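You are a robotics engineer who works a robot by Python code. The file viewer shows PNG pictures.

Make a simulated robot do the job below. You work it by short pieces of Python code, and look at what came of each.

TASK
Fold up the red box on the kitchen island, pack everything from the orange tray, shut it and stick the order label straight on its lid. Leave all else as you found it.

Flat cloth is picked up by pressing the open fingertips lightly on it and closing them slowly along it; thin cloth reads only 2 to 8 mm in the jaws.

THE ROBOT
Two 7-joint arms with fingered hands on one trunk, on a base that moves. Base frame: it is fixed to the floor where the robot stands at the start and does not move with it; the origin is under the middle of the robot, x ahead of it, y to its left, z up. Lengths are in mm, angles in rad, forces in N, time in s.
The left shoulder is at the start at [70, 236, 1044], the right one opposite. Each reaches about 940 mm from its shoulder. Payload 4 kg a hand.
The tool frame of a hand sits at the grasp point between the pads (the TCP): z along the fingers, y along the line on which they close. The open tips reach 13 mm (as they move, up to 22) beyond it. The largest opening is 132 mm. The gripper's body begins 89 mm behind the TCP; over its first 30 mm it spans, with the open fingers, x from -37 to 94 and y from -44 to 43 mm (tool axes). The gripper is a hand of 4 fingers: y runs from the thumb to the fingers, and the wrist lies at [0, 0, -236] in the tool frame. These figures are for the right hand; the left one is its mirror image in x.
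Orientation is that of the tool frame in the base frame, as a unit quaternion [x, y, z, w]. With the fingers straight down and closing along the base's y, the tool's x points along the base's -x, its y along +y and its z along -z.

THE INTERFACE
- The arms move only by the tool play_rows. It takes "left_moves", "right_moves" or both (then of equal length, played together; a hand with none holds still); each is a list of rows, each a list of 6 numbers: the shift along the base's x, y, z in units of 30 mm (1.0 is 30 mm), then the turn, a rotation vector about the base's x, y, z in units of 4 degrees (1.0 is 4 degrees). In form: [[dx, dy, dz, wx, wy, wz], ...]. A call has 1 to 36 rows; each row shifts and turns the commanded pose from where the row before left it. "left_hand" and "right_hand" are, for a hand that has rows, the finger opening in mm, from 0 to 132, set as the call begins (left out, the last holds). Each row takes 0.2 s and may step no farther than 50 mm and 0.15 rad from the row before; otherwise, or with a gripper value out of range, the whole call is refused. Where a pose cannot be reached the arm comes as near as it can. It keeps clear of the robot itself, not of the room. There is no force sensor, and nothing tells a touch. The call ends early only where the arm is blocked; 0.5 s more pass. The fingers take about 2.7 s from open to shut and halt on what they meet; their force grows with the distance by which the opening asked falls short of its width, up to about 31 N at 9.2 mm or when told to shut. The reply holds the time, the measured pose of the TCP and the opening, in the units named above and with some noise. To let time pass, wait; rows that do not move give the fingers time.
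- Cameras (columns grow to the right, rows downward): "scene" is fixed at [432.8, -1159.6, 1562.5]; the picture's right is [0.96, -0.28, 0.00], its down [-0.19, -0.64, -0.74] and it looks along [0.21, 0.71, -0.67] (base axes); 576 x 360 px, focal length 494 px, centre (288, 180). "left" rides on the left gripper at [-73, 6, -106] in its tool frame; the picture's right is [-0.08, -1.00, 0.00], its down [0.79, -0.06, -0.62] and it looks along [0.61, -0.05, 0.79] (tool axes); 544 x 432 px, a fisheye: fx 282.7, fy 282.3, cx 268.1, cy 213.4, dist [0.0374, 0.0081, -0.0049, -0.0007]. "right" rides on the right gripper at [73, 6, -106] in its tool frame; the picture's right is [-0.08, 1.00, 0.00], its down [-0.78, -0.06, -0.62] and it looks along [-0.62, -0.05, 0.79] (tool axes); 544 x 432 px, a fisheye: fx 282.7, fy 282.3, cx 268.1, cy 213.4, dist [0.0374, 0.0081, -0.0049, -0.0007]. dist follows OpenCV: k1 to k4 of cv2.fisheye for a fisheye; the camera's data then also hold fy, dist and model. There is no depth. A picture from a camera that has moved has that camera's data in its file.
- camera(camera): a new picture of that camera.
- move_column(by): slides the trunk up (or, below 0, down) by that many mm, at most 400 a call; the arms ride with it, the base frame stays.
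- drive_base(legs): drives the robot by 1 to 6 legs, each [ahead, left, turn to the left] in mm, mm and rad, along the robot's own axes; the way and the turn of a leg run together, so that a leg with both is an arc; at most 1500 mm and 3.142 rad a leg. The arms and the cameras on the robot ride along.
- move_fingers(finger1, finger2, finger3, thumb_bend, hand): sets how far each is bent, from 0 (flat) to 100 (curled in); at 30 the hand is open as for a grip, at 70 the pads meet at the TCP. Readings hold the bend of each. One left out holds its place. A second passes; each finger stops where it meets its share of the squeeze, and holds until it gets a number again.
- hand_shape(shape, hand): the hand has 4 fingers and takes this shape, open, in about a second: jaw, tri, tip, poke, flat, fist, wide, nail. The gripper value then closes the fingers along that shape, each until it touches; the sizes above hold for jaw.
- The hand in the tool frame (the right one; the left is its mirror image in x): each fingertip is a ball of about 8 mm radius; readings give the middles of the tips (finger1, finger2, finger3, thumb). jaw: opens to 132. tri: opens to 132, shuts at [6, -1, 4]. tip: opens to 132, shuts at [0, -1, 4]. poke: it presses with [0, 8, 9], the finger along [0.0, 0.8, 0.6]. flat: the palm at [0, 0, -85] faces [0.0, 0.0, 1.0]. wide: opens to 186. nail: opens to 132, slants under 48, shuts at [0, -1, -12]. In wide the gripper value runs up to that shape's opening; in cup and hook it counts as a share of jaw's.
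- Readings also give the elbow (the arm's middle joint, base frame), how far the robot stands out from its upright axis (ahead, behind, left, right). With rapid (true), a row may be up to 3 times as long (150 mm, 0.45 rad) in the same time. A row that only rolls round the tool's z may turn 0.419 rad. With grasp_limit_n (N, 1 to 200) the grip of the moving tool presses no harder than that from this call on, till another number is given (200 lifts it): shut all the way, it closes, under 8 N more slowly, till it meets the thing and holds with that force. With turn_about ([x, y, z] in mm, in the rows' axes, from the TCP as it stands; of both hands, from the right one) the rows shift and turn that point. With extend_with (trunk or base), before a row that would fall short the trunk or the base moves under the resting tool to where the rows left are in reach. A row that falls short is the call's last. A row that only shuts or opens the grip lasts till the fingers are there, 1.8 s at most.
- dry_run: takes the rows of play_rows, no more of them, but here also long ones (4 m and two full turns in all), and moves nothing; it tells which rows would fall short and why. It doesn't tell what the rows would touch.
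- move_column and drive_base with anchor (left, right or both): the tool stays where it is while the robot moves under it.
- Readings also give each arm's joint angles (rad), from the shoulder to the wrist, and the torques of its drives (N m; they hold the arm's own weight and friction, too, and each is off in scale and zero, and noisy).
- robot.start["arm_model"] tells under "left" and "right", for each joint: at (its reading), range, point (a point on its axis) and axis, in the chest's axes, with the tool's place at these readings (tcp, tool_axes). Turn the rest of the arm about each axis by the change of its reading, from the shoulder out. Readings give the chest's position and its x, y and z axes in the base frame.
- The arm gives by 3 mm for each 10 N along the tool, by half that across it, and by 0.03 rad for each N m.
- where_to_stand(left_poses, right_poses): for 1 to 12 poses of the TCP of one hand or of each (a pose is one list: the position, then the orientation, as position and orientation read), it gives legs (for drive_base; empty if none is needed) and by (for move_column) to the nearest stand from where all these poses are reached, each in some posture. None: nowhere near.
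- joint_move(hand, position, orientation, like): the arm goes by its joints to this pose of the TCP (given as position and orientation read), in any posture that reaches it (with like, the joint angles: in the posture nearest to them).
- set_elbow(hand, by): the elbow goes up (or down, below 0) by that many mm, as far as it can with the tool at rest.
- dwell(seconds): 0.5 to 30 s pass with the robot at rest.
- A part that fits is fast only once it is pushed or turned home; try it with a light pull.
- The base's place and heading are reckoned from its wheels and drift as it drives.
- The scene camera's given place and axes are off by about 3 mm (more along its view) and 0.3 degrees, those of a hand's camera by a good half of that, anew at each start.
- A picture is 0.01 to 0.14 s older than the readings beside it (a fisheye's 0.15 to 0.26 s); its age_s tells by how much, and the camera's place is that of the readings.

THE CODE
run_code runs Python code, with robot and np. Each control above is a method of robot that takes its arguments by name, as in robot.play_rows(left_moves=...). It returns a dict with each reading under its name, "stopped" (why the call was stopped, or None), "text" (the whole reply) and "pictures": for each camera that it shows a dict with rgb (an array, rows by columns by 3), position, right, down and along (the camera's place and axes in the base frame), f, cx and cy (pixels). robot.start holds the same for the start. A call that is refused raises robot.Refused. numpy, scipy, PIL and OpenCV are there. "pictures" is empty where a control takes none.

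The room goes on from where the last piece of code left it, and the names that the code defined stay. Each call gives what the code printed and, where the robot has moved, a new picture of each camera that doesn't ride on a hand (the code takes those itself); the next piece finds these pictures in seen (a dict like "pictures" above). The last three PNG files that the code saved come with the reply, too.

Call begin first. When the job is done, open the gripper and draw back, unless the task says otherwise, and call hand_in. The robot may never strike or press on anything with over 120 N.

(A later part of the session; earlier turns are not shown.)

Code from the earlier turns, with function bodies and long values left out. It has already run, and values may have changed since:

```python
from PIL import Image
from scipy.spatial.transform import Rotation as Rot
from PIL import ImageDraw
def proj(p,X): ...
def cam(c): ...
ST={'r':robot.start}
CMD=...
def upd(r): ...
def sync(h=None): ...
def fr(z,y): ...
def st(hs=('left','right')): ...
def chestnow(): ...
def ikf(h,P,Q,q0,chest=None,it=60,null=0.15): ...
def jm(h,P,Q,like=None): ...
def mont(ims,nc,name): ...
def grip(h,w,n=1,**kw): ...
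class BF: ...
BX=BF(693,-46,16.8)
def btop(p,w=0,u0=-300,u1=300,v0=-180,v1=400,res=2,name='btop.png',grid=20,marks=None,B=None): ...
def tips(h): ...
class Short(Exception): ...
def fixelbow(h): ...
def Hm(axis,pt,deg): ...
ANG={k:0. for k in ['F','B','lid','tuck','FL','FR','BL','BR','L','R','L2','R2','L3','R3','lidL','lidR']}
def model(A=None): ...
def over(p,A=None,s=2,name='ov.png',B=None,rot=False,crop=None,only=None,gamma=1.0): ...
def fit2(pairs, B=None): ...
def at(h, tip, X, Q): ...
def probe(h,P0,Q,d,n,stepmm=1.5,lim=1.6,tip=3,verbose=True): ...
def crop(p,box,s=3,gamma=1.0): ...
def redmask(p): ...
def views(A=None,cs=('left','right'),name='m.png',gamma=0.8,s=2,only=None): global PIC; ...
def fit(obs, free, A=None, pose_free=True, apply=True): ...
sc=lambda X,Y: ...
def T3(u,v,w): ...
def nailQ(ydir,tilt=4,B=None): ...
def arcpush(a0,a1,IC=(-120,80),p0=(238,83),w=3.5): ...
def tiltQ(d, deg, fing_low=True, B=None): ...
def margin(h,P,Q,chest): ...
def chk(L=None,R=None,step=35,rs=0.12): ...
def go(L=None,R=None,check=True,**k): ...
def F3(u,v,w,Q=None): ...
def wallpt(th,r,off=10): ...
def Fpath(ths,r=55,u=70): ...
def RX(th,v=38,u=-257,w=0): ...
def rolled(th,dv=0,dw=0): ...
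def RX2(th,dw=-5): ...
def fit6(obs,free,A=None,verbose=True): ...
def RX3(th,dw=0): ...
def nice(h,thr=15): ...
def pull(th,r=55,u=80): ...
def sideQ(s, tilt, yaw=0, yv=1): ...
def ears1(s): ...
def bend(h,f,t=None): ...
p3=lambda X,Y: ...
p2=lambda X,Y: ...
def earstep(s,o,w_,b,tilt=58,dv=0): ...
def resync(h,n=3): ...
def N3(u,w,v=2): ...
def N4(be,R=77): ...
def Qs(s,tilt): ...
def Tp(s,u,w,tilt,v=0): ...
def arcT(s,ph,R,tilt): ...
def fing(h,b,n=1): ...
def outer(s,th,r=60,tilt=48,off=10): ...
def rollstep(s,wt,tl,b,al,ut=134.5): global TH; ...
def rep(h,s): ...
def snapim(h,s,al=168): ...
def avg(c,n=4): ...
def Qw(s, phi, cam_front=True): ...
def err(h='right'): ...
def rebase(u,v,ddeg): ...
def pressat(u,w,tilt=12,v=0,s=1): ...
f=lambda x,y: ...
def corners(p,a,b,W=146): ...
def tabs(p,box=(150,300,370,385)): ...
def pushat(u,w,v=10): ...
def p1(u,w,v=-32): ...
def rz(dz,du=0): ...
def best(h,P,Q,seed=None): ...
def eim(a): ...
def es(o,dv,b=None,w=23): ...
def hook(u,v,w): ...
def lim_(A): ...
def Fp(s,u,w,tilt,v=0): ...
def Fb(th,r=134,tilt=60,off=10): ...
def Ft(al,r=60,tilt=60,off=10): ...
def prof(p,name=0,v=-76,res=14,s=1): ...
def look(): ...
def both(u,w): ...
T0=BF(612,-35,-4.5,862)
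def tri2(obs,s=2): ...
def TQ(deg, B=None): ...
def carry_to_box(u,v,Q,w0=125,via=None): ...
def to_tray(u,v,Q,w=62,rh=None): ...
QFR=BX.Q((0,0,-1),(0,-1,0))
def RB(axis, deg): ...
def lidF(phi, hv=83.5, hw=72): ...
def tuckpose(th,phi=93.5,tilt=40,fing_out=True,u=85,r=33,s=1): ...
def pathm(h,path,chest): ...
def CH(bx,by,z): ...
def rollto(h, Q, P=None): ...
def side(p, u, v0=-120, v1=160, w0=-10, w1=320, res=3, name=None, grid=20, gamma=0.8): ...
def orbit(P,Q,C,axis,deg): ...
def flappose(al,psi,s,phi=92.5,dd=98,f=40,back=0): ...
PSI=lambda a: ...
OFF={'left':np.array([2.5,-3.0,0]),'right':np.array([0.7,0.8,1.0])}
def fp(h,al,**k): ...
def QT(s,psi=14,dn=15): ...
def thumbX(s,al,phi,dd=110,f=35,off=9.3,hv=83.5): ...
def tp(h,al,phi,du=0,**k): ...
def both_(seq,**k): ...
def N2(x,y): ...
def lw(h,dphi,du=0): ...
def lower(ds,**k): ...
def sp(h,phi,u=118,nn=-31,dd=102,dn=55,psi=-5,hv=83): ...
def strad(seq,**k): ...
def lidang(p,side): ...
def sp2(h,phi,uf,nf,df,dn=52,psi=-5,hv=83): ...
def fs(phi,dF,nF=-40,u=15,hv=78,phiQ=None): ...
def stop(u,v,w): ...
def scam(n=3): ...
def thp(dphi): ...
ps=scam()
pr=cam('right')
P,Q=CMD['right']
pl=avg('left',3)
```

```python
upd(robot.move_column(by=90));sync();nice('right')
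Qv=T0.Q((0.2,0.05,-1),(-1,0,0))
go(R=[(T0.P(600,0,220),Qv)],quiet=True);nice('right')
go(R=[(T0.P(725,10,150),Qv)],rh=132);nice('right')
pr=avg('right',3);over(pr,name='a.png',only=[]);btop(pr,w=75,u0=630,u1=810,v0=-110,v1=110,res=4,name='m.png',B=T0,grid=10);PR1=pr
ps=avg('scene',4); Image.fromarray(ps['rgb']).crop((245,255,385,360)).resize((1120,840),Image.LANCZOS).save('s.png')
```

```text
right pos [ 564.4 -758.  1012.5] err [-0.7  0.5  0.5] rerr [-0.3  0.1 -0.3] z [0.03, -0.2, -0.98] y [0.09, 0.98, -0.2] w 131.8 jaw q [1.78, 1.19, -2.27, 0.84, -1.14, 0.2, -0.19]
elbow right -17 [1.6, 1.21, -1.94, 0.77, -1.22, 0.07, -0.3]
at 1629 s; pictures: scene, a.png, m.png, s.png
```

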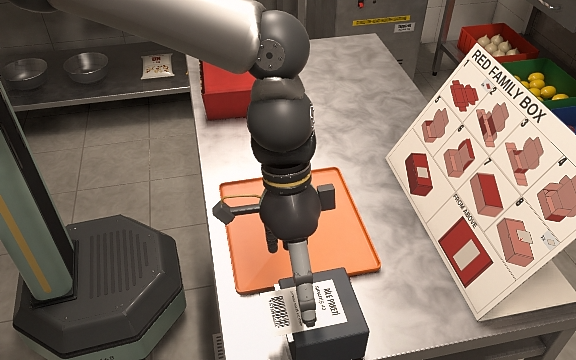

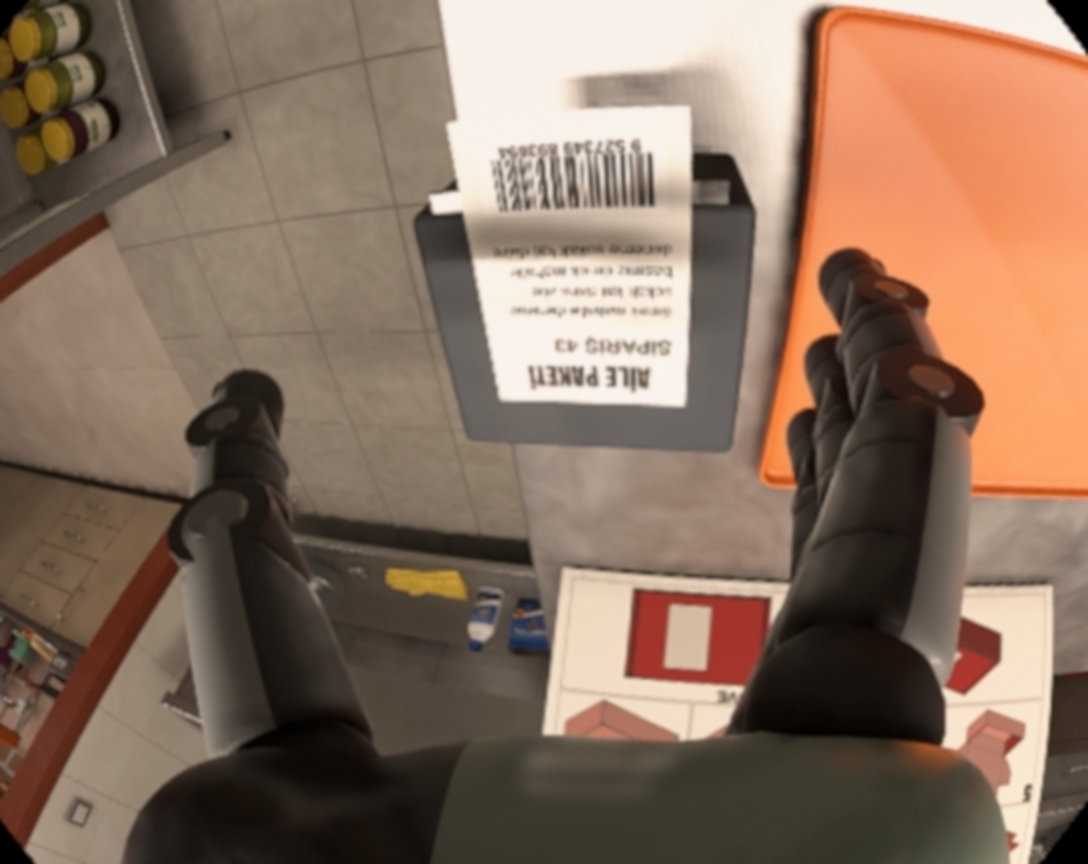

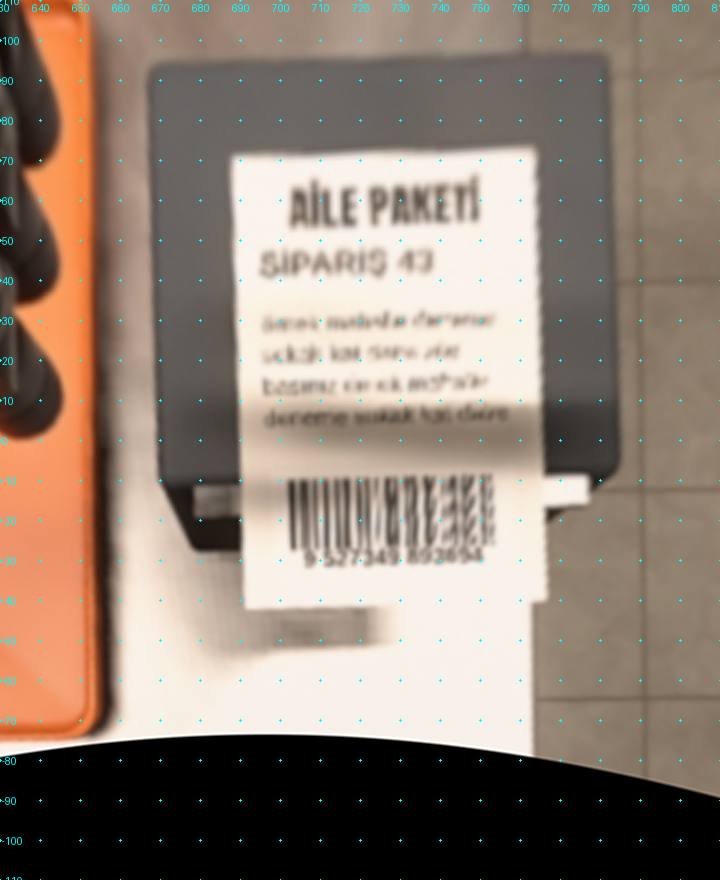

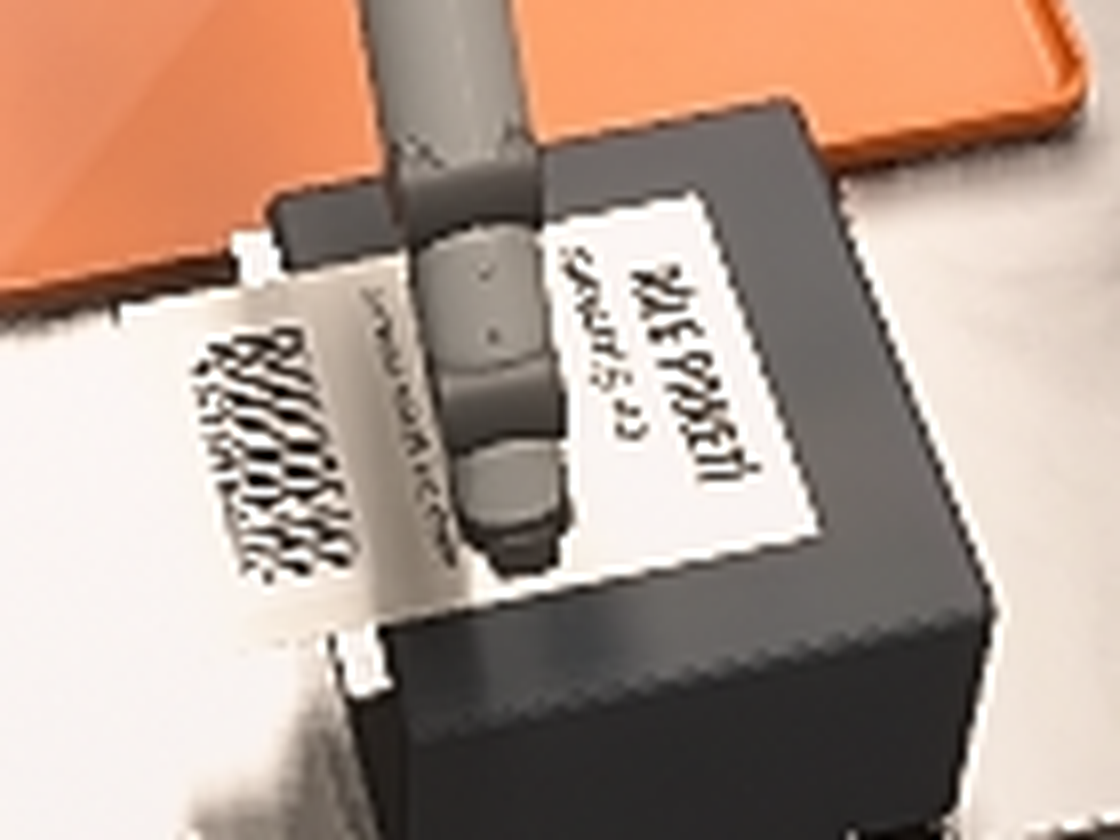

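```python
def LQ(B,tau,yaw=0):
    a=np.radians(tau);b=np.radians(yaw);f=np.array([-np.sin(b),np.cos(b),0])
    return B.Q(f*np.cos(a)+np.array([0,0,-np.sin(a)]),f*np.sin(a)+np.array([0,0,np.cos(a)]))
print(ST['r']['robot x, y, heading'],ST['r']['chest position'])
for ch in [(97,8,1380),(97,8,1200),(97,8,1100),(0,0,1200),(0,-200,1250),(-60,-300,1250),(-100,0,1250),(-100,100,1250),(-50,100,1300),(-150,50,1300)]:
    a,xa=pathm('right',[(T0.P(727,-130,90),LQ(T0,10)),(T0.P(727,-32,75),LQ(T0,5)),(T0.P(727,-80,140),LQ(T0,5))],CH(*ch))
    b,xb=pathm('right',[(BX.P(30,-60,200),LQ(BX,20)),(BX.P(30,-43,112),LQ(BX,25)),(BX.P(30,-110,100),LQ(BX,25))],CH(*ch))
    c,xc=pathm('left',[(BX.P(30,45,85),BX.Q((0.6,0.1,-0.8),(0,1,0)))],CH(*ch));d,xd=pathm('left',[(BX.P(30,45,85),BX.Q((0.6,0.1,-0.8),(0,-1,0)))],CH(*ch))
    print(ch,np.round(a,2),np.round(xa[1],1),np.round(b,2),np.round(xb[1],1),np.round(c,2),np.round(d,2))
```

```text
[96.6, 8.5, 0.008] [102.3, 9.6, 1386.4]
(97, 8, 1380) [0.5 0.6 0.4] [-0.3  0.9 -0.2  0.7  0.6  0.8  1.4] [-0.1  0.1 -0.1] [ 1.2  0.4 -2.1  2.1 -0.4 -1.9  2.5] [0.6] [0.8]
(97, 8, 1200) [0.3 0.2 0.3] [ 2.1  2.2 -2.4  1.4  0.2  0.6  1.3] [-0.6 -0.1 -0.8] [ 1.   0.5 -1.6  2.4 -0.2 -2.   1.8] [0.3] [0.7]
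(97, 8, 1100) [0.3 0.5 0.3] [ 1.4  2.  -2.   1.5  0.5  0.4  1.6] [-0.2  0.  -0.6] [ 2.7 -0.3 -2.1  2.5 -1.3 -0.3 -1.8] [0.2] [0.7]
(0, 0, 1200) [0.4 0.5 0.6] [ 0.9  1.6 -1.9  1.2  1.   0.2  1.9] [0.1 0.2 0.1] [ 1.   0.5 -1.4  2.2 -0.1 -1.8  1.7] [0.5] [0.7]
(0, -200, 1250) [0.3 0.4 0.4] [ 0.6  1.5 -1.7  1.8  1.1 -0.2  1.4] [0.1 0.2 0.1] [ 1.1 -0.1 -1.6  1.6 -0.  -1.8  1.7] [0.6] [0.6]
(-60, -300, 1250) [0.3 0.5 0.4] [ 0.4  1.4 -1.4  1.9  1.  -0.4  1.1] [0. 0. 0.] [ 1.1 -0.4 -1.6  1.1 -0.  -1.6  1.7] [0.4] [0.4]
(-100, 0, 1250) [0.6 0.7 0.7] [ 0.6  1.2 -1.3  0.7  0.7  0.3  1.8] [0.4 0.5 0.4] [ 1.1  0.5 -1.5  1.9 -0.1 -1.5  1.7] [0.2] [0.2]
(-100, 100, 1250) [ 0.6 -0.9  0.5] [ 0.7  1.  -0.7  0.3  0.1  0.9  1.2] [0.4 0.5 0.3] [ 1.2  0.8 -1.6  2.  -0.3 -1.3  1.9] [-0.2] [-0.2]
(-50, 100, 1300) [ 0.5 -0.9  0.5] [ 0.5  1.  -0.5  0.3  0.1  1.   1.1] [0.3 0.5 0.3] [ 1.5  0.7 -2.1  2.1 -0.3 -1.4  2.3] [0.2] [0.2]
(-150, 50, 1300) [ 0.6 -1.8  0.4] [ 0.9  0.8 -0.8  0.1 -0.   1.   1. ] [0.6 0.8 0.6] [ 1.   0.5 -1.6  1.7  0.3 -1.2  1.4] [-2.7] [-1.1]
at 1629 s; pictures: none, as the robot has not moved
```

```python
pl=avg('left',2);over(pl,name='a.png',only=[],gamma=0.7)
W=BF(0,0,0,0)
for p,nm in((pl,'m.png'),):
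    btop(p,w=0,u0=-900,u1=900,v0=-1100,v1=500,res=0.6,name=nm,B=W,grid=100)
```

```text
at 1629 s; pictures: a.png, m.png
```

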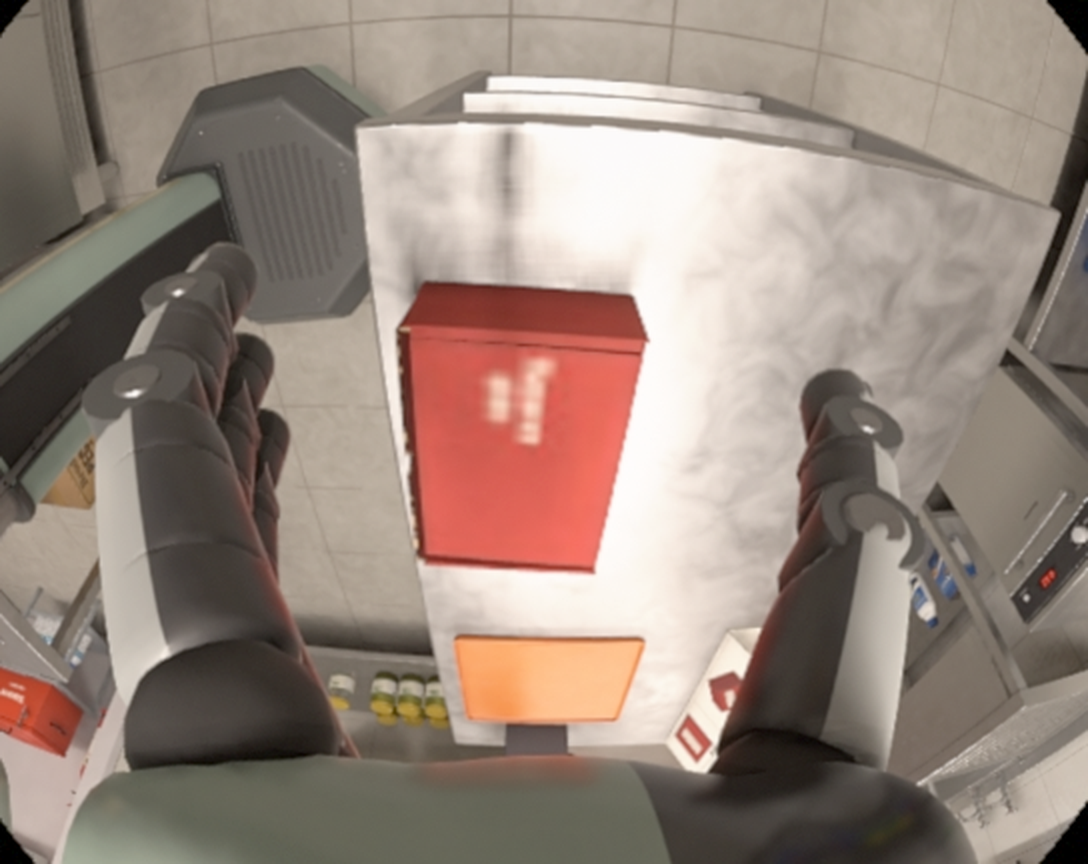

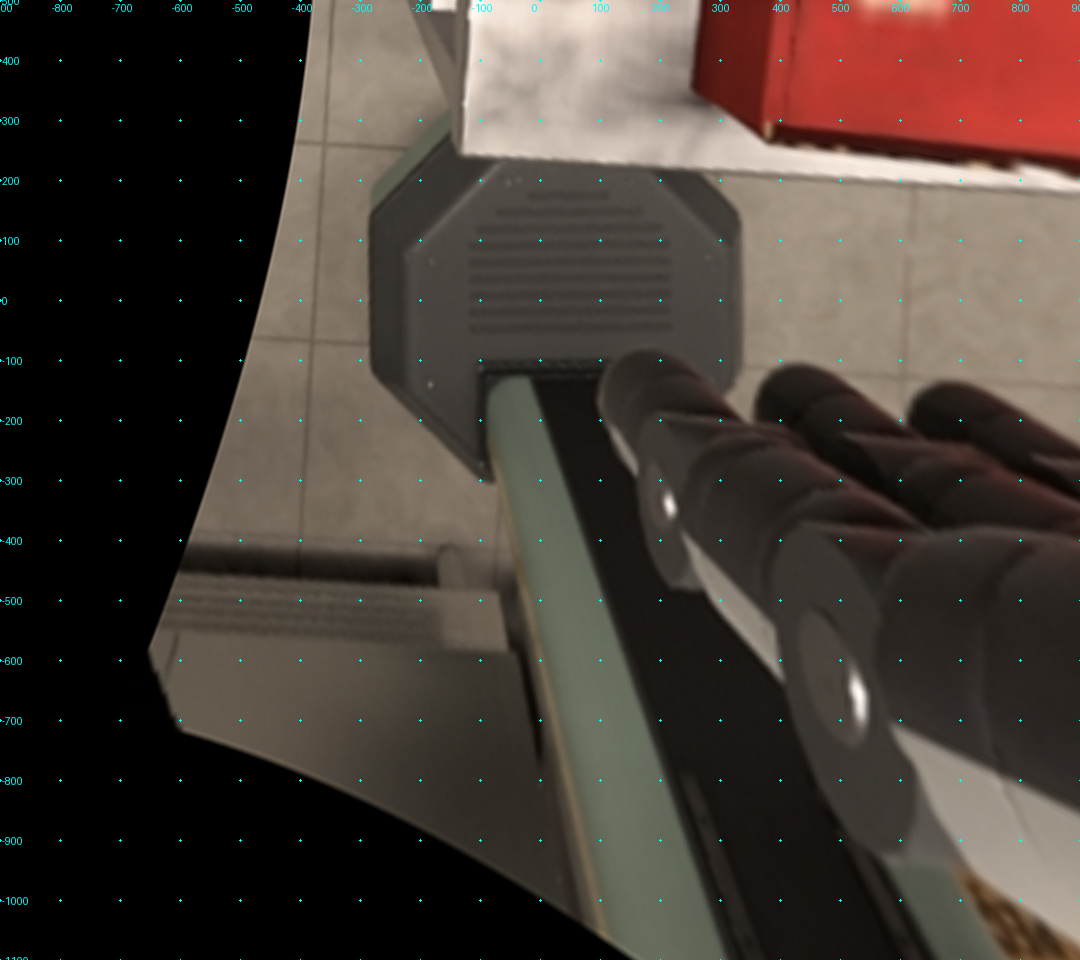

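```python
def LQ2(B,tau,yaw):
    return Rot.from_rotvec(-B.u*np.radians(tau))*LQ(B,0,yaw)
for yaw in(0,15,30):
  print('yaw',yaw)
  for ch in [(15,0,1150),(15,0,1250),(15,0,1350),(15,80,1250),(15,-80,1250),(15,-200,1250),(15,-200,1150)]:
    a,xa=pathm('right',[(T0.P(727,-130,90),LQ2(T0,5,yaw)),(T0.P(727,-32,75),LQ2(T0,0,yaw)),(T0.P(727,-80,140),LQ2(T0,0,yaw))],CH(*ch))
    b,xb=pathm('right',[(BX.P(30,-60,180),LQ2(BX,20,yaw)),(BX.P(30,-43,115),LQ2(BX,25,yaw)),(BX.P(50,-110,100),LQ2(BX,25,yaw))],CH(*ch))
    print('  ',ch,np.round(a,2),np.round(b,2),np.round(xb[1],1))
```

```text
yaw 0
   (15, 0, 1150) [0.4 0.5 0.6] [ 0.   0.1 -0.1] [ 1.   0.5 -1.3  2.3 -0.  -1.9  1.4]
   (15, 0, 1250) [0.2 0.1 0.2] [0.1 0.2 0.1] [ 1.1  0.5 -1.7  2.2 -0.2 -1.8  1.9]
   (15, 0, 1350) [0.5 0.6 0.6] [0.2 0.3 0.2] [ 1.2  0.4 -2.   2.  -0.3 -1.7  2.3]
   (15, 80, 1250) [ 0.2 -0.9  0.2] [0.1 0.2 0.1] [ 1.1  0.8 -1.5  2.3 -0.5 -1.6  2.1]
   (15, -80, 1250) [0.1 0.3 0.2] [0.  0.2 0. ] [ 1.1  0.3 -1.7  2.  -0.1 -1.8  1.8]
   (15, -200, 1250) [0.1 0.2 0.2] [0.  0.2 0. ] [ 1.1 -0.1 -1.6  1.7 -0.1 -1.8  1.8]
   (15, -200, 1150) [0.3 0.5 0.3] [-0.2  0.1 -0.4] [ 1.2 -0.1 -1.5  1.8  0.  -2.   1.5]
yaw 15
   (15, 0, 1150) [0.4 0.  0.4] [ 0.   0.1 -0.3] [ 2.3  0.  -2.3  2.4 -1.2 -0.9 -2.4]
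   (15, 0, 1250) [ 0.2 -1.2  0.2] [0.1 0.2 0.1] [ 1.5  0.6 -2.   2.3 -0.4 -1.4  2.4]
   (15, 0, 1350) [ 0.6 -0.3  0.3] [0.3 0.5 0.3] [ 0.   0.3 -0.9  2.1  0.7 -0.7  0.1]
   (15, 80, 1250) [-1.5 -2.6 -1.7] [0.  0.2 0. ] [ 0.   0.6 -0.7  2.4  0.5 -1.   0.3]
   (15, -80, 1250) [0.2 0.1 0.2] [0.3 0.4 0.2] [ 1.3  0.4 -1.7  2.1 -0.4 -1.5  2.1]
   (15, -200, 1250) [0.2 0.3 0.3] [0.3 0.4 0.2] [ 1.2  0.1 -1.7  1.9 -0.1 -1.6  1.9]
   (15, -200, 1150) [0.5 0.5 0.5] [0.2 0.3 0.1] [ 1.1  0.1 -1.4  2.  -0.1 -1.7  1.5]
yaw 30
   (15, 0, 1150) [ 0.2 -1.9  0.1] [ 0.   0.1 -0.5] [ 1.3  0.9 -1.5  2.4 -0.4 -1.   2. ]
   (15, 0, 1250) [-1.4 -2.9 -1.5] [0.1 0.2 0.1] [ 0.8  0.9 -1.5  2.3  0.4 -0.9  1.2]
   (15, 0, 1350) [-1.1 -2.  -0.6] [0.3 0.5 0.3] [ 0.5  0.8 -1.4  2.1  0.5 -0.7  0.9]
   (15, 80, 1250) [-2.8 -3.4 -2.7] [0.1 0.2 0.1] [ 0.8  1.2 -1.5  2.3  0.3 -0.7  1.3]
   (15, -80, 1250) [ 0.1 -1.6  0.1] [0.2 0.3 0.2] [ 0.6  0.6 -1.3  2.2  0.5 -1.   0.8]
   (15, -200, 1250) [0.1 0.2 0.2] [0.4 0.6 0.4] [ 1.4  0.2 -2.   2.   0.1 -1.3  2. ]
   (15, -200, 1150) [0.5 0.5 0.6] [0.4 0.4 0.3] [ 1.   0.3 -1.3  2.1 -0.3 -1.4  1.7]
at 1629 s; pictures: none, as the robot has not moved
```

```python
upd(robot.drive_base(legs=[[-83,-8,0]]));sync()
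upd(robot.move_column(by=-35));sync();print(ST['r']['robot x, y, heading'],ST['r']['chest position']);st()
Qp=LQ2(T0,8,0)
a,xa=pathm('right',[(T0.P(727,-130,100),Qp),(T0.P(727,-32,75),LQ2(T0,0,0))],chestnow());print(np.round(a,2),np.round(xa[0],2))
pr=avg('right',3);PR2=pr;over(pr,name='a.png',only=[]);
way=[(T0.P(720,-130,170),T0.Q((0.1,0.7,-0.7),(-1,0,0))),(T0.P(725,-140,150),T0.Q((0,0.9,-0.4),(-1,0,0)))]
print(chk(R=way))
```

```text
[12.2, 0.7, 0.008] [18.3, 0.8, 1352.6]
left pos [ 556.2  193.5 1119.9] err [0. 0. 0.] rerr [0. 0. 0.] z [0.0, 0.0, -1.0] y [-0.99, 0.11, 0.0] w 131.0 jaw q [2.18, 0.51, -2.22, 1.78, -1.15, 0.44, -0.5]
right pos [ 483.3 -766.3  978.7] err [0. 0. 0.] rerr [0. 0. 0.] z [0.03, -0.2, -0.98] y [0.09, 0.98, -0.2] w 131.8 jaw q [1.59, 1.22, -1.92, 0.77, -1.22, 0.07, -0.3]
[0.3 0.5] [-0.5  1.3 -0.7  0.9  1.1  0.3  1.9]
True
at 1632 s; pictures: scene, a.png
```

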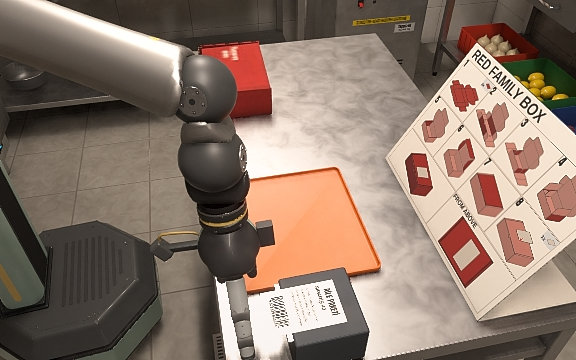

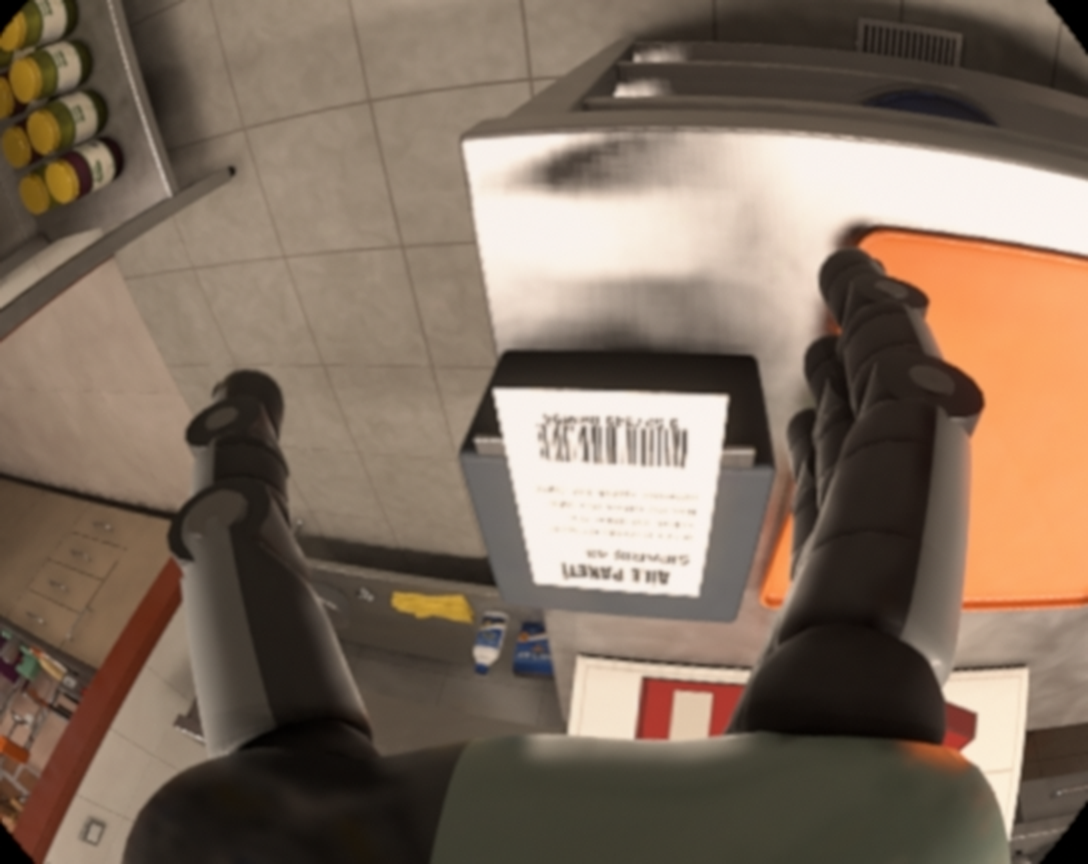

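```python
go(R=[(T0.P(715,-10,125),T0.Q((0.25,0.15,-1),(-1,0,0)))],quiet=True)
PR3=avg('right',3);over(PR3,name='b.png',only=[]);
go(R=[(T0.P(715,-70,150),T0.Q((0.2,0.3,-1),(-1,0,0)))]+way,quiet=True);nice('right')
rollto('right',LQ2(T0,24,0));nice('right')
go(R=[(T0.P(735,-130,120),LQ2(T0,15,0))]);nice('right')
PR4=avg('right',3);over(PR4,name='c.png',only=[]);
```

```text
elbow right 27 [1.84, 2.1, -2.32, 1.49, 0.02, 0.4, -0.31]
right pos [ 415.1 -746.7 1011.7] err [-0.4  0.1 -0.3] rerr [ 0.1  0.4 -0.1] z [0.91, -0.07, -0.41] y [0.41, -0.03, 0.91] w 131.8 jaw q [2.18, 2.26, -2.23, 1.47, -0.45, 0.36, 0.96]
elbow right 44 [1.96, 2.16, -2.28, 1.49, -0.16, 0.4, 1.15]
right pos [ 423.9 -759.3  981.2] err [-0.8 -1.8 -0.8] rerr [ 0.1  0.3 -0.3] z [0.96, -0.08, -0.26] y [0.26, -0.02, 0.96] w 131.8 jaw q [2.23, 2.19, -2.54, 1.3, -0.01, 0.55, 1.09]
elbow right -52 [2.45, 2.34, -2.35, 1.26, -0.47, 0.5, 0.75]
at 1643 s; pictures: scene, b.png, c.png
```

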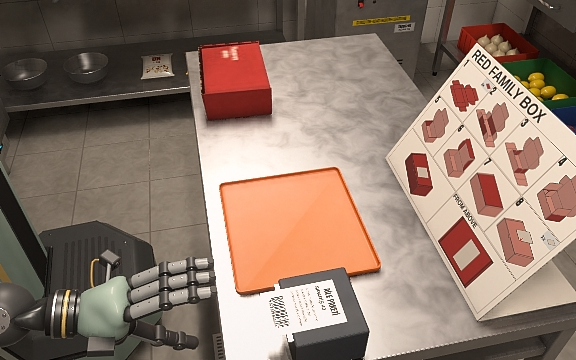

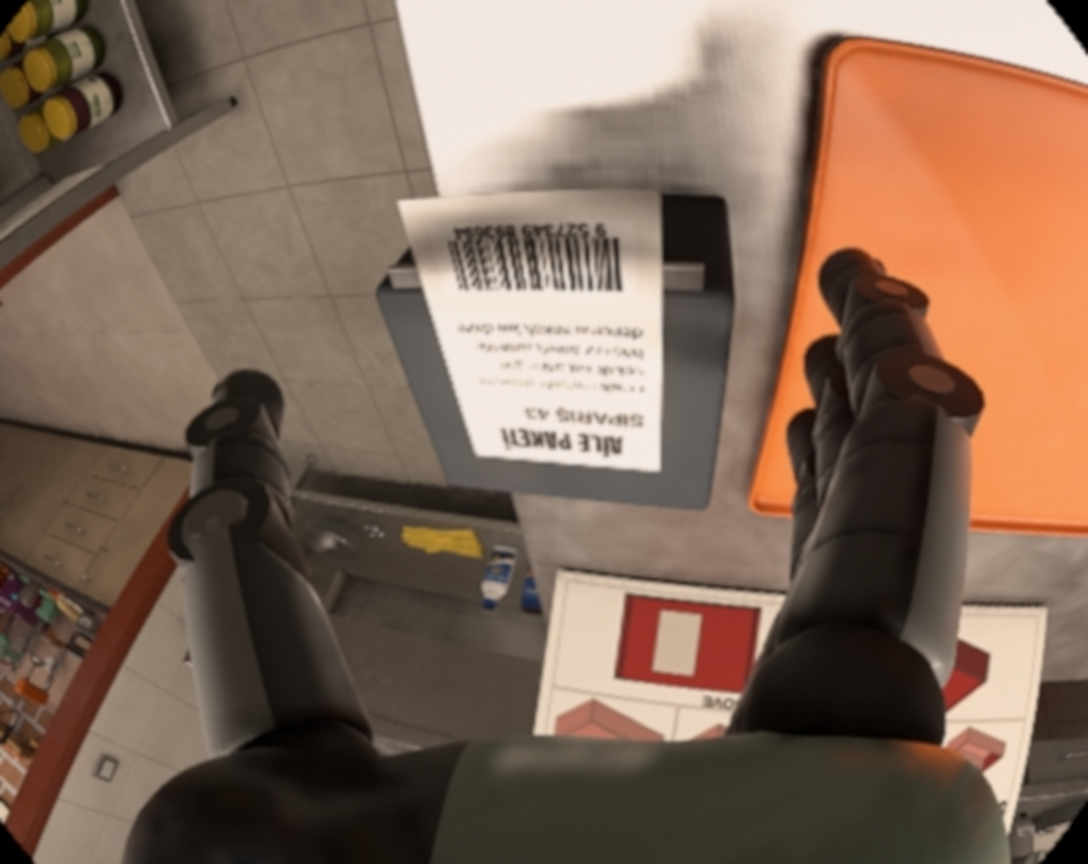

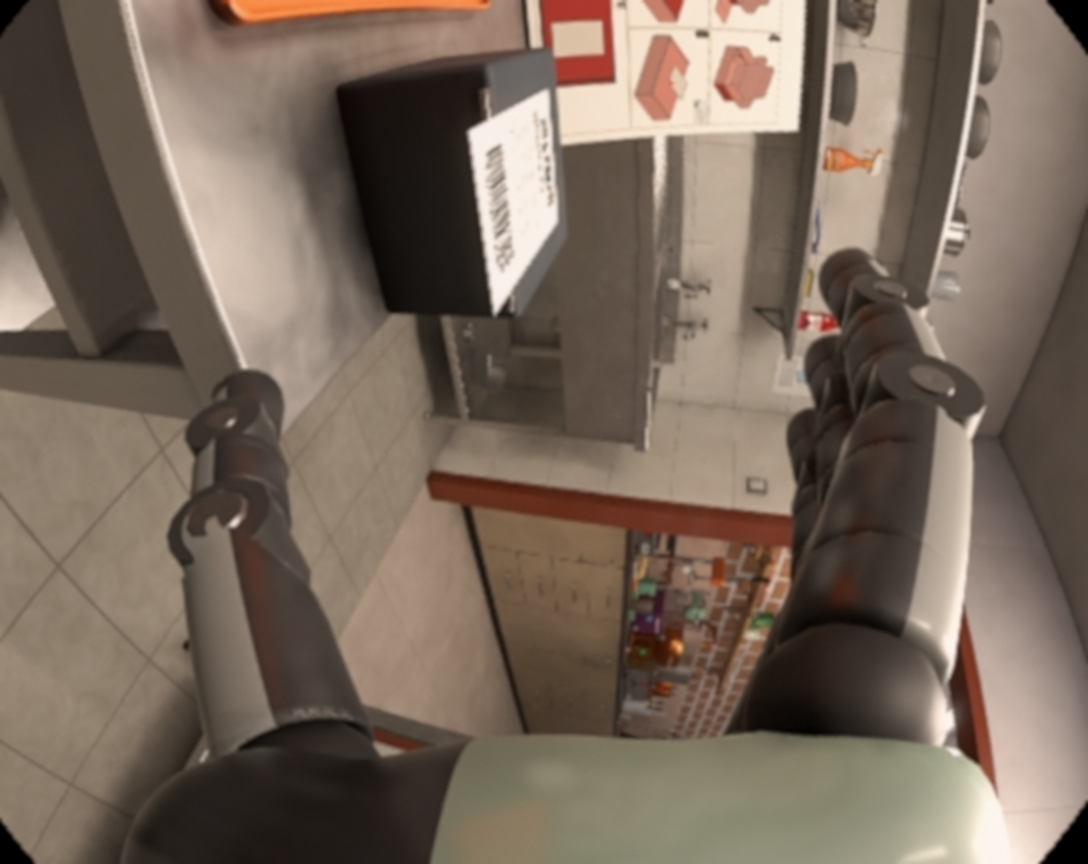

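```python
cs={'NL':[(727,396),(661,192),(469,131)],'NR':[(495,390),(398,201),(494,313)],'FL':[(698,594),(660,471),(548,89)],'FR':[(536,582),(477,456),(558,222)]}
LC={}
for k,v in cs.items():
    X,e=tri2(list(zip((PR2,PR3,PR4),v)));LC[k]=X;print(k,T0.inv(X),e)
print(np.linalg.norm(LC['NL']-LC['NR']),np.linalg.norm(LC['FL']-LC['FR']),np.linalg.norm(LC['NL']-LC['FL']),np.linalg.norm(LC['NR']-LC['FR']))
X,e=tri2([(PR2,(754,450)),(PR3,(703,266)),(PR4,(483,90))]);print('bar',T0.inv(X),e)
X,e=tri2([(PR2,(754,356)),(PR3,(722,198)),(PR4,(338,88))]);print('base',T0.inv(X),e)
wl=np.mean([T0.inv(x)[2] for x in LC.values()])
mont([btop(p,w=wl,u0=660,u1=800,v0=-70,v1=110,res=4,name=None,B=T0,grid=10) for p in(PR2,PR3)],2,'m.png')
```

```text
NL [690.7 -40.1  74.5] 1.7
NR [766.  -37.8  74.6] 1.4
FL [687.   72.   75.2] 1.4
FR [762.9  75.6  74.8] 1.2
75.38607298433848 76.03893739394312 112.21813578918518 113.44853458727438
bar [678.3 -17.2  73. ] 1.2
base [670.   -8.5   2.7] 1.9
at 1643 s; pictures: m.png
```

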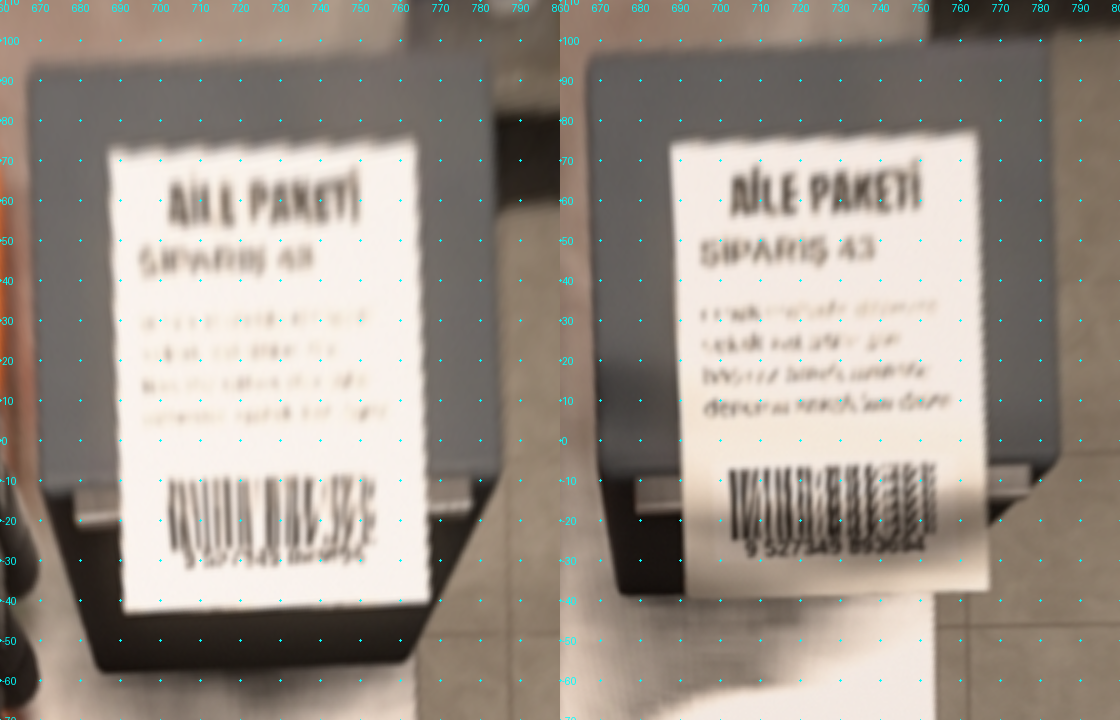

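```python
LB=BF(*T0.P(728.4,-39,0)[:2],T0.deg+1.7,T0.z)   # origin: middle of the label's near edge
GC=np.array([0,-3.2,3.5])
def lg(v,w,tau=0,u=0): Q=LQ2(LB,tau,0); return LB.P(u,v,w)-Q.apply(GC)+OFF['right'],Q
path=[lg(-60,85,5),lg(10,74.8,2),lg(5,110,2),lg(-40,150,10),(BX.P(300,-60,190),LQ2(BX,20,0)),(BX.P(30,-60,170),LQ2(BX,20,0)),(BX.P(30,-45,115),LQ2(BX,20,0))]
print(chk(R=path[:2])); print(chk(R=path))
for seed in (ST['r']['right_joint angles'],[-0.5,1.3,-0.7,0.9,1.1,0.3,1.9]):
    x=np.array(seed);out=[]
    for P,Q in path:
        x,e,m,el=ikf('right',P,Q,x,it=40);out.append((round(m,2),round(e,1),np.round(x,1).tolist(),np.round(el).tolist()))
    print(*out,sep='\n');print()
```

```text
DRY: ['right hand would fall short: row 4, 5 (row 4: joint 1, 3 at its end (1 is at the shoulder); short by 7.0 mm and 0.0 rad; another posture of the arm reaches the last pose; with extend_with the robot looks for a place from which the rows are in reach)']
False
DRY: ['right hand would fall short: row 4, 5, 18, 19, 20, 21, 22, 23, 24, 25, 26, 27, 28, 29, 30, 31, 32 (row 4: joint 1, 3 at its end (1 is at the shoulder); short by 7.0 mm and 0.0 rad; another posture of the arm reaches the last pose; with extend_with the robot looks for a place from which the rows are in reach)']
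False
(np.float64(0.13), np.float64(0.0), [2.8, 2.4, -2.4, 0.9, -0.7, 0.7, 0.4], [35.0, -490.0, 1122.0])
(np.float64(0.0), np.float64(79.2), [3.0, 2.3, -2.6, 0.6, -0.6, 0.8, 0.4], [77.0, -504.0, 1133.0])
(np.float64(0.0), np.float64(14.6), [3.0, 2.3, -2.6, 0.8, -0.6, 0.7, 0.4], [76.0, -499.0, 1127.0])
(np.float64(0.17), np.float64(0.0), [2.6, 2.3, -2.4, 1.2, -0.5, 0.5, 0.7], [-1.0, -508.0, 1157.0])
(np.float64(0.13), np.float64(0.0), [0.6, 1.3, -1.7, 2.4, 1.2, -0.8, 0.6], [162.0, -555.0, 1241.0])
(np.float64(0.3), np.float64(0.0), [-0.1, -0.1, -0.8, 2.1, 1.1, -0.5, -0.5], [63.0, -177.0, 1009.0])
(np.float64(0.39), np.float64(0.0), [-0.1, -0.0, -0.8, 1.9, 1.0, -0.4, -0.3], [75.0, -206.0, 1004.0])

(np.float64(0.72), np.float64(0.0), [-0.4, 1.1, -0.2, 0.9, 0.7, 0.7, 1.6], [44.0, -534.0, 1181.0])
(np.float64(0.64), np.float64(0.0), [-0.1, 0.9, -0.1, 0.7, 0.3, 0.9, 1.2], [102.0, -511.0, 1141.0])
(np.float64(0.85), np.float64(0.0), [-0.3, 1.0, 0.0, 0.9, 0.3, 0.7, 1.2], [67.0, -525.0, 1163.0])
(np.float64(0.46), np.float64(0.0), [-0.7, 0.9, 0.6, 1.2, -0.2, 0.6, 1.0], [-11.0, -526.0, 1191.0])
(np.float64(0.1), np.float64(0.0), [-0.5, 0.5, -0.0, 2.4, 0.3, -0.7, 0.3], [-36.0, -400.0, 1071.0])
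(np.float64(0.3), np.float64(0.0), [-0.1, -0.1, -0.8, 2.1, 1.1, -0.5, -0.5], [63.0, -177.0, 1009.0])
(np.float64(0.39), np.float64(0.0), [-0.1, -0.0, -0.8, 1.9, 1.0, -0.4, -0.3], [75.0, -206.0, 1004.0])
at 1643 s; pictures: scene
```

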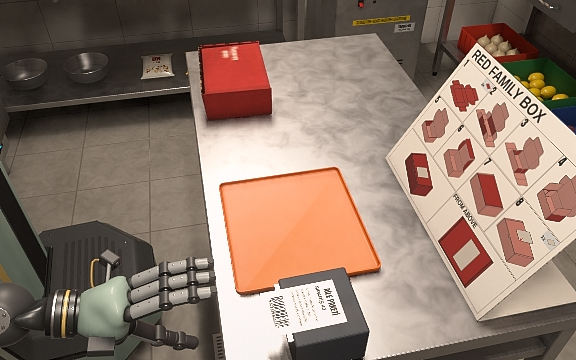

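```python
Pj=np.array([330.,-760,1090]);Qj=LQ2(T0,20,0)
go(R=[(Pj,Qj)],rh=30)
x,e,m,el=ikf('right',Pj,Qj,[-0.4,1.1,-0.2,0.9,0.7,0.7,1.6],it=60);print(np.round(x,2),e,m,el)
try:
    jm('right',Pj,Qj,like=x)
except robot.Refused as ex: print('refused',ex)
```

```text
right pos [ 329.6 -760.4 1089.8] err [-0.4 -0.4 -0.2] rerr [0.1 0.6 0. ] z [0.93, -0.07, -0.35] y [0.35, -0.03, 0.94] w 68.2 jaw q [2.07, 2.42, -1.89, 1.54, -0.69, 0.48, 0.89]
[-0.8  0.7  1.4  1.5 -1.   0.3  0.7] 2.7359137103103307e-13 0.3775694323117136 [ -82.4 -475.8 1168.2]
right pos [ 329.9 -760.9 1089.7] err [-0.1 -0.9 -0.3] rerr [-0.1  0.1  0.1] z [0.94, -0.07, -0.34] y [0.34, -0.03, 0.94] w 29.8 jaw q [-0.77, 0.67, 1.37, 1.47, -1.06, 0.32, 0.68]
at 1653 s; pictures: scene
```

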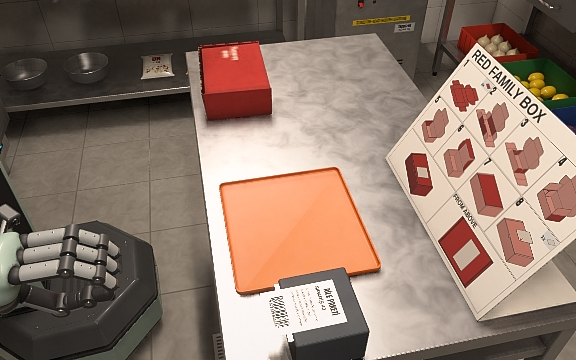

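```python
OFF['right']=np.zeros(3)
go(R=[lg(-90,130,10)],quiet=True);nice('right')
go(R=[lg(-60,85,5),lg(-35,74.8,3)],step=15,quiet=True);nice('right')
go(R=[lg(-25,74.8,3)],step=5); print(np.round(LB.inv(tips('right')),1).tolist())
pr=avg('right',3);im=over(pr,name=None,only=[],gamma=0.8);d=ImageDraw.Draw(im)
LP=np.array([[-38,0,74.8],[38,0,74.8],[38,114,74.8],[-38,114,74.8]])
def drawl(im,p,pts,s=2,col=(0,255,255)):
    d=ImageDraw.Draw(im)
    for X in pts:
        x,y=(proj(p,X)[0]+.5)*s-.5;d.ellipse([x-2,y-2,x+2,y+2],outline=col)
drawl(im,pr,[LB.P(*x) for x in LP]);im.save('a.png')
ps=avg('scene',4); Image.fromarray(ps['rgb']).crop((200,255,360,360)).resize((1120,735),Image.LANCZOS).save('s.png')
```

```text
right pos [ 486.7 -757.   940.2] err [-1.  -0.3  0. ] rerr [ 0.   0.1 -0.1] z [1.0, -0.05, -0.05] y [0.05, -0.0, 1.0] w 29.8 jaw q [-0.15, 0.81, 0.62, 0.71, -0.73, 0.75, 0.28]
[[-22.4, -22.3, 100.8], [0.8, -23.0, 101.0], [23.7, -22.7, 100.8], [-0.1, -26.0, 54.6]]
at 1657 s; pictures: scene, a.png, s.png
```

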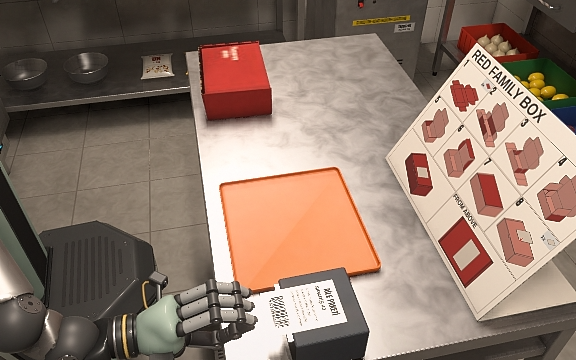

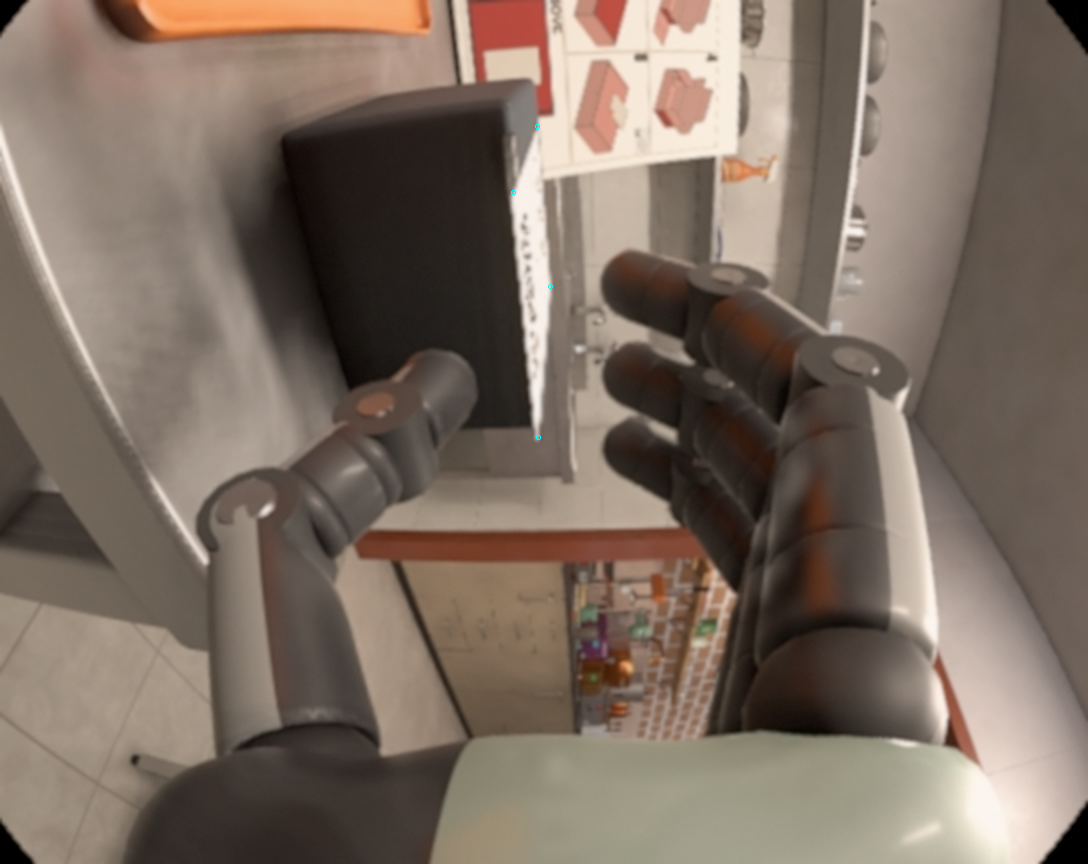

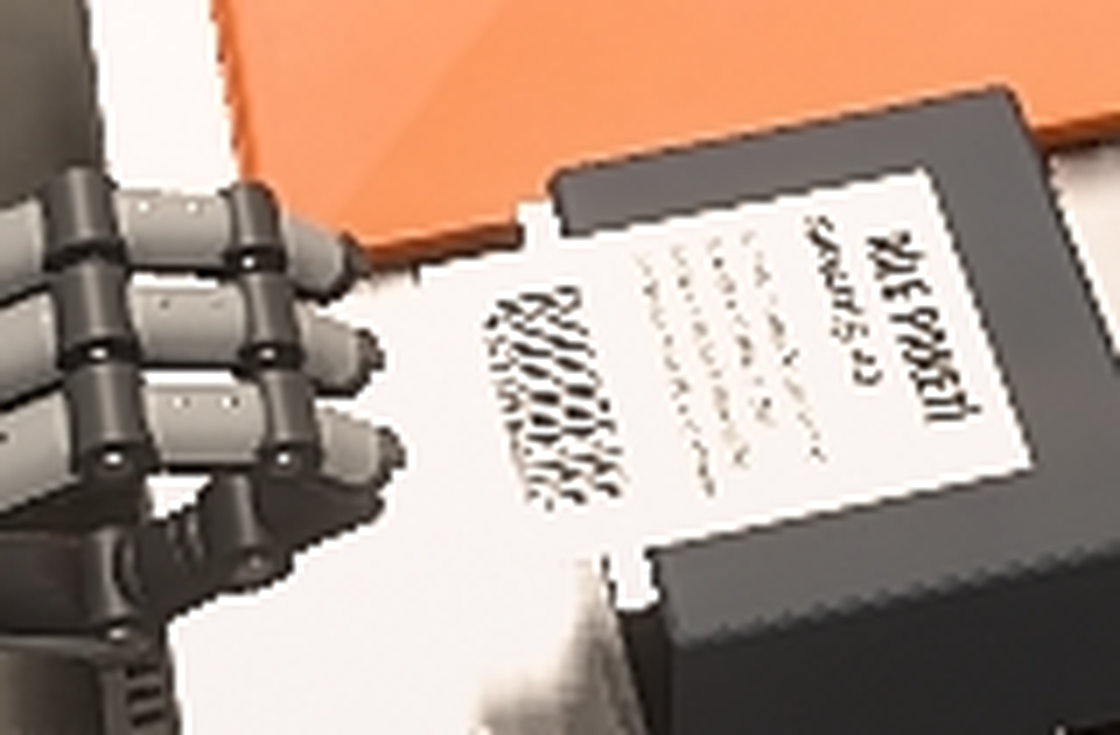

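```python
go(R=[lg(-10,73.8,1),lg(4,73.8,1),lg(11,73.8,1)],step=5); print(np.round(LB.inv(tips('right')),1).tolist())
grip('right',10,4,grasp_limit_n=15); print(np.round(LB.inv(tips('right')),1).tolist())
over(cam('right'),name='a.png',only=[],gamma=0.8)
grip('right',0,5); st(['right']); print(np.round(LB.inv(tips('right')),1).tolist(),ST['r']['right_fingertips'])
over(cam('right'),name='b.png',only=[],gamma=0.8)
ps=avg('scene',4); Image.fromarray(ps['rgb']).crop((220,255,380,360)).resize((1120,735),Image.LANCZOS).save('s.png')
```

```text
right pos [ 525.  -758.7  938.7] err [ 1.5 -0.2 -0.4] rerr [ 0.1 -0.   0.2] z [1.0, -0.04, -0.02] y [0.02, -0.0, 1.0] w 29.8 jaw q [0.03, 0.86, 0.41, 0.52, -0.65, 0.86, 0.31]
[[-22.6, 15.1, 99.6], [0.6, 14.4, 99.7], [23.5, 14.9, 99.4], [-0.3, 13.2, 53.2]]
[[-22.8, 14.0, 89.4], [-0.2, 14.4, 88.9], [23.0, 14.7, 88.6], [0.1, 12.6, 60.7]]
right pos [ 524.5 -758.9  938.4] err [ 1.  -0.4 -0.7] rerr [0.2 0.  0.2] z [1.0, -0.05, -0.02] y [0.02, -0.0, 1.0] w 0.0 jaw q [0.03, 0.86, 0.41, 0.52, -0.65, 0.86, 0.31]
[[-22.9, 13.2, 82.5], [0.2, 14.0, 82.9], [23.7, 13.4, 80.8], [0.5, 11.6, 67.7]] [[23.3, 6.1, 4.6], [0.2, 6.6, 5.3], [-23.3, 4.6, 4.7], [-0.2, -8.6, 3.2]]
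at 1662 s; pictures: scene, a.png, b.png, s.png
```

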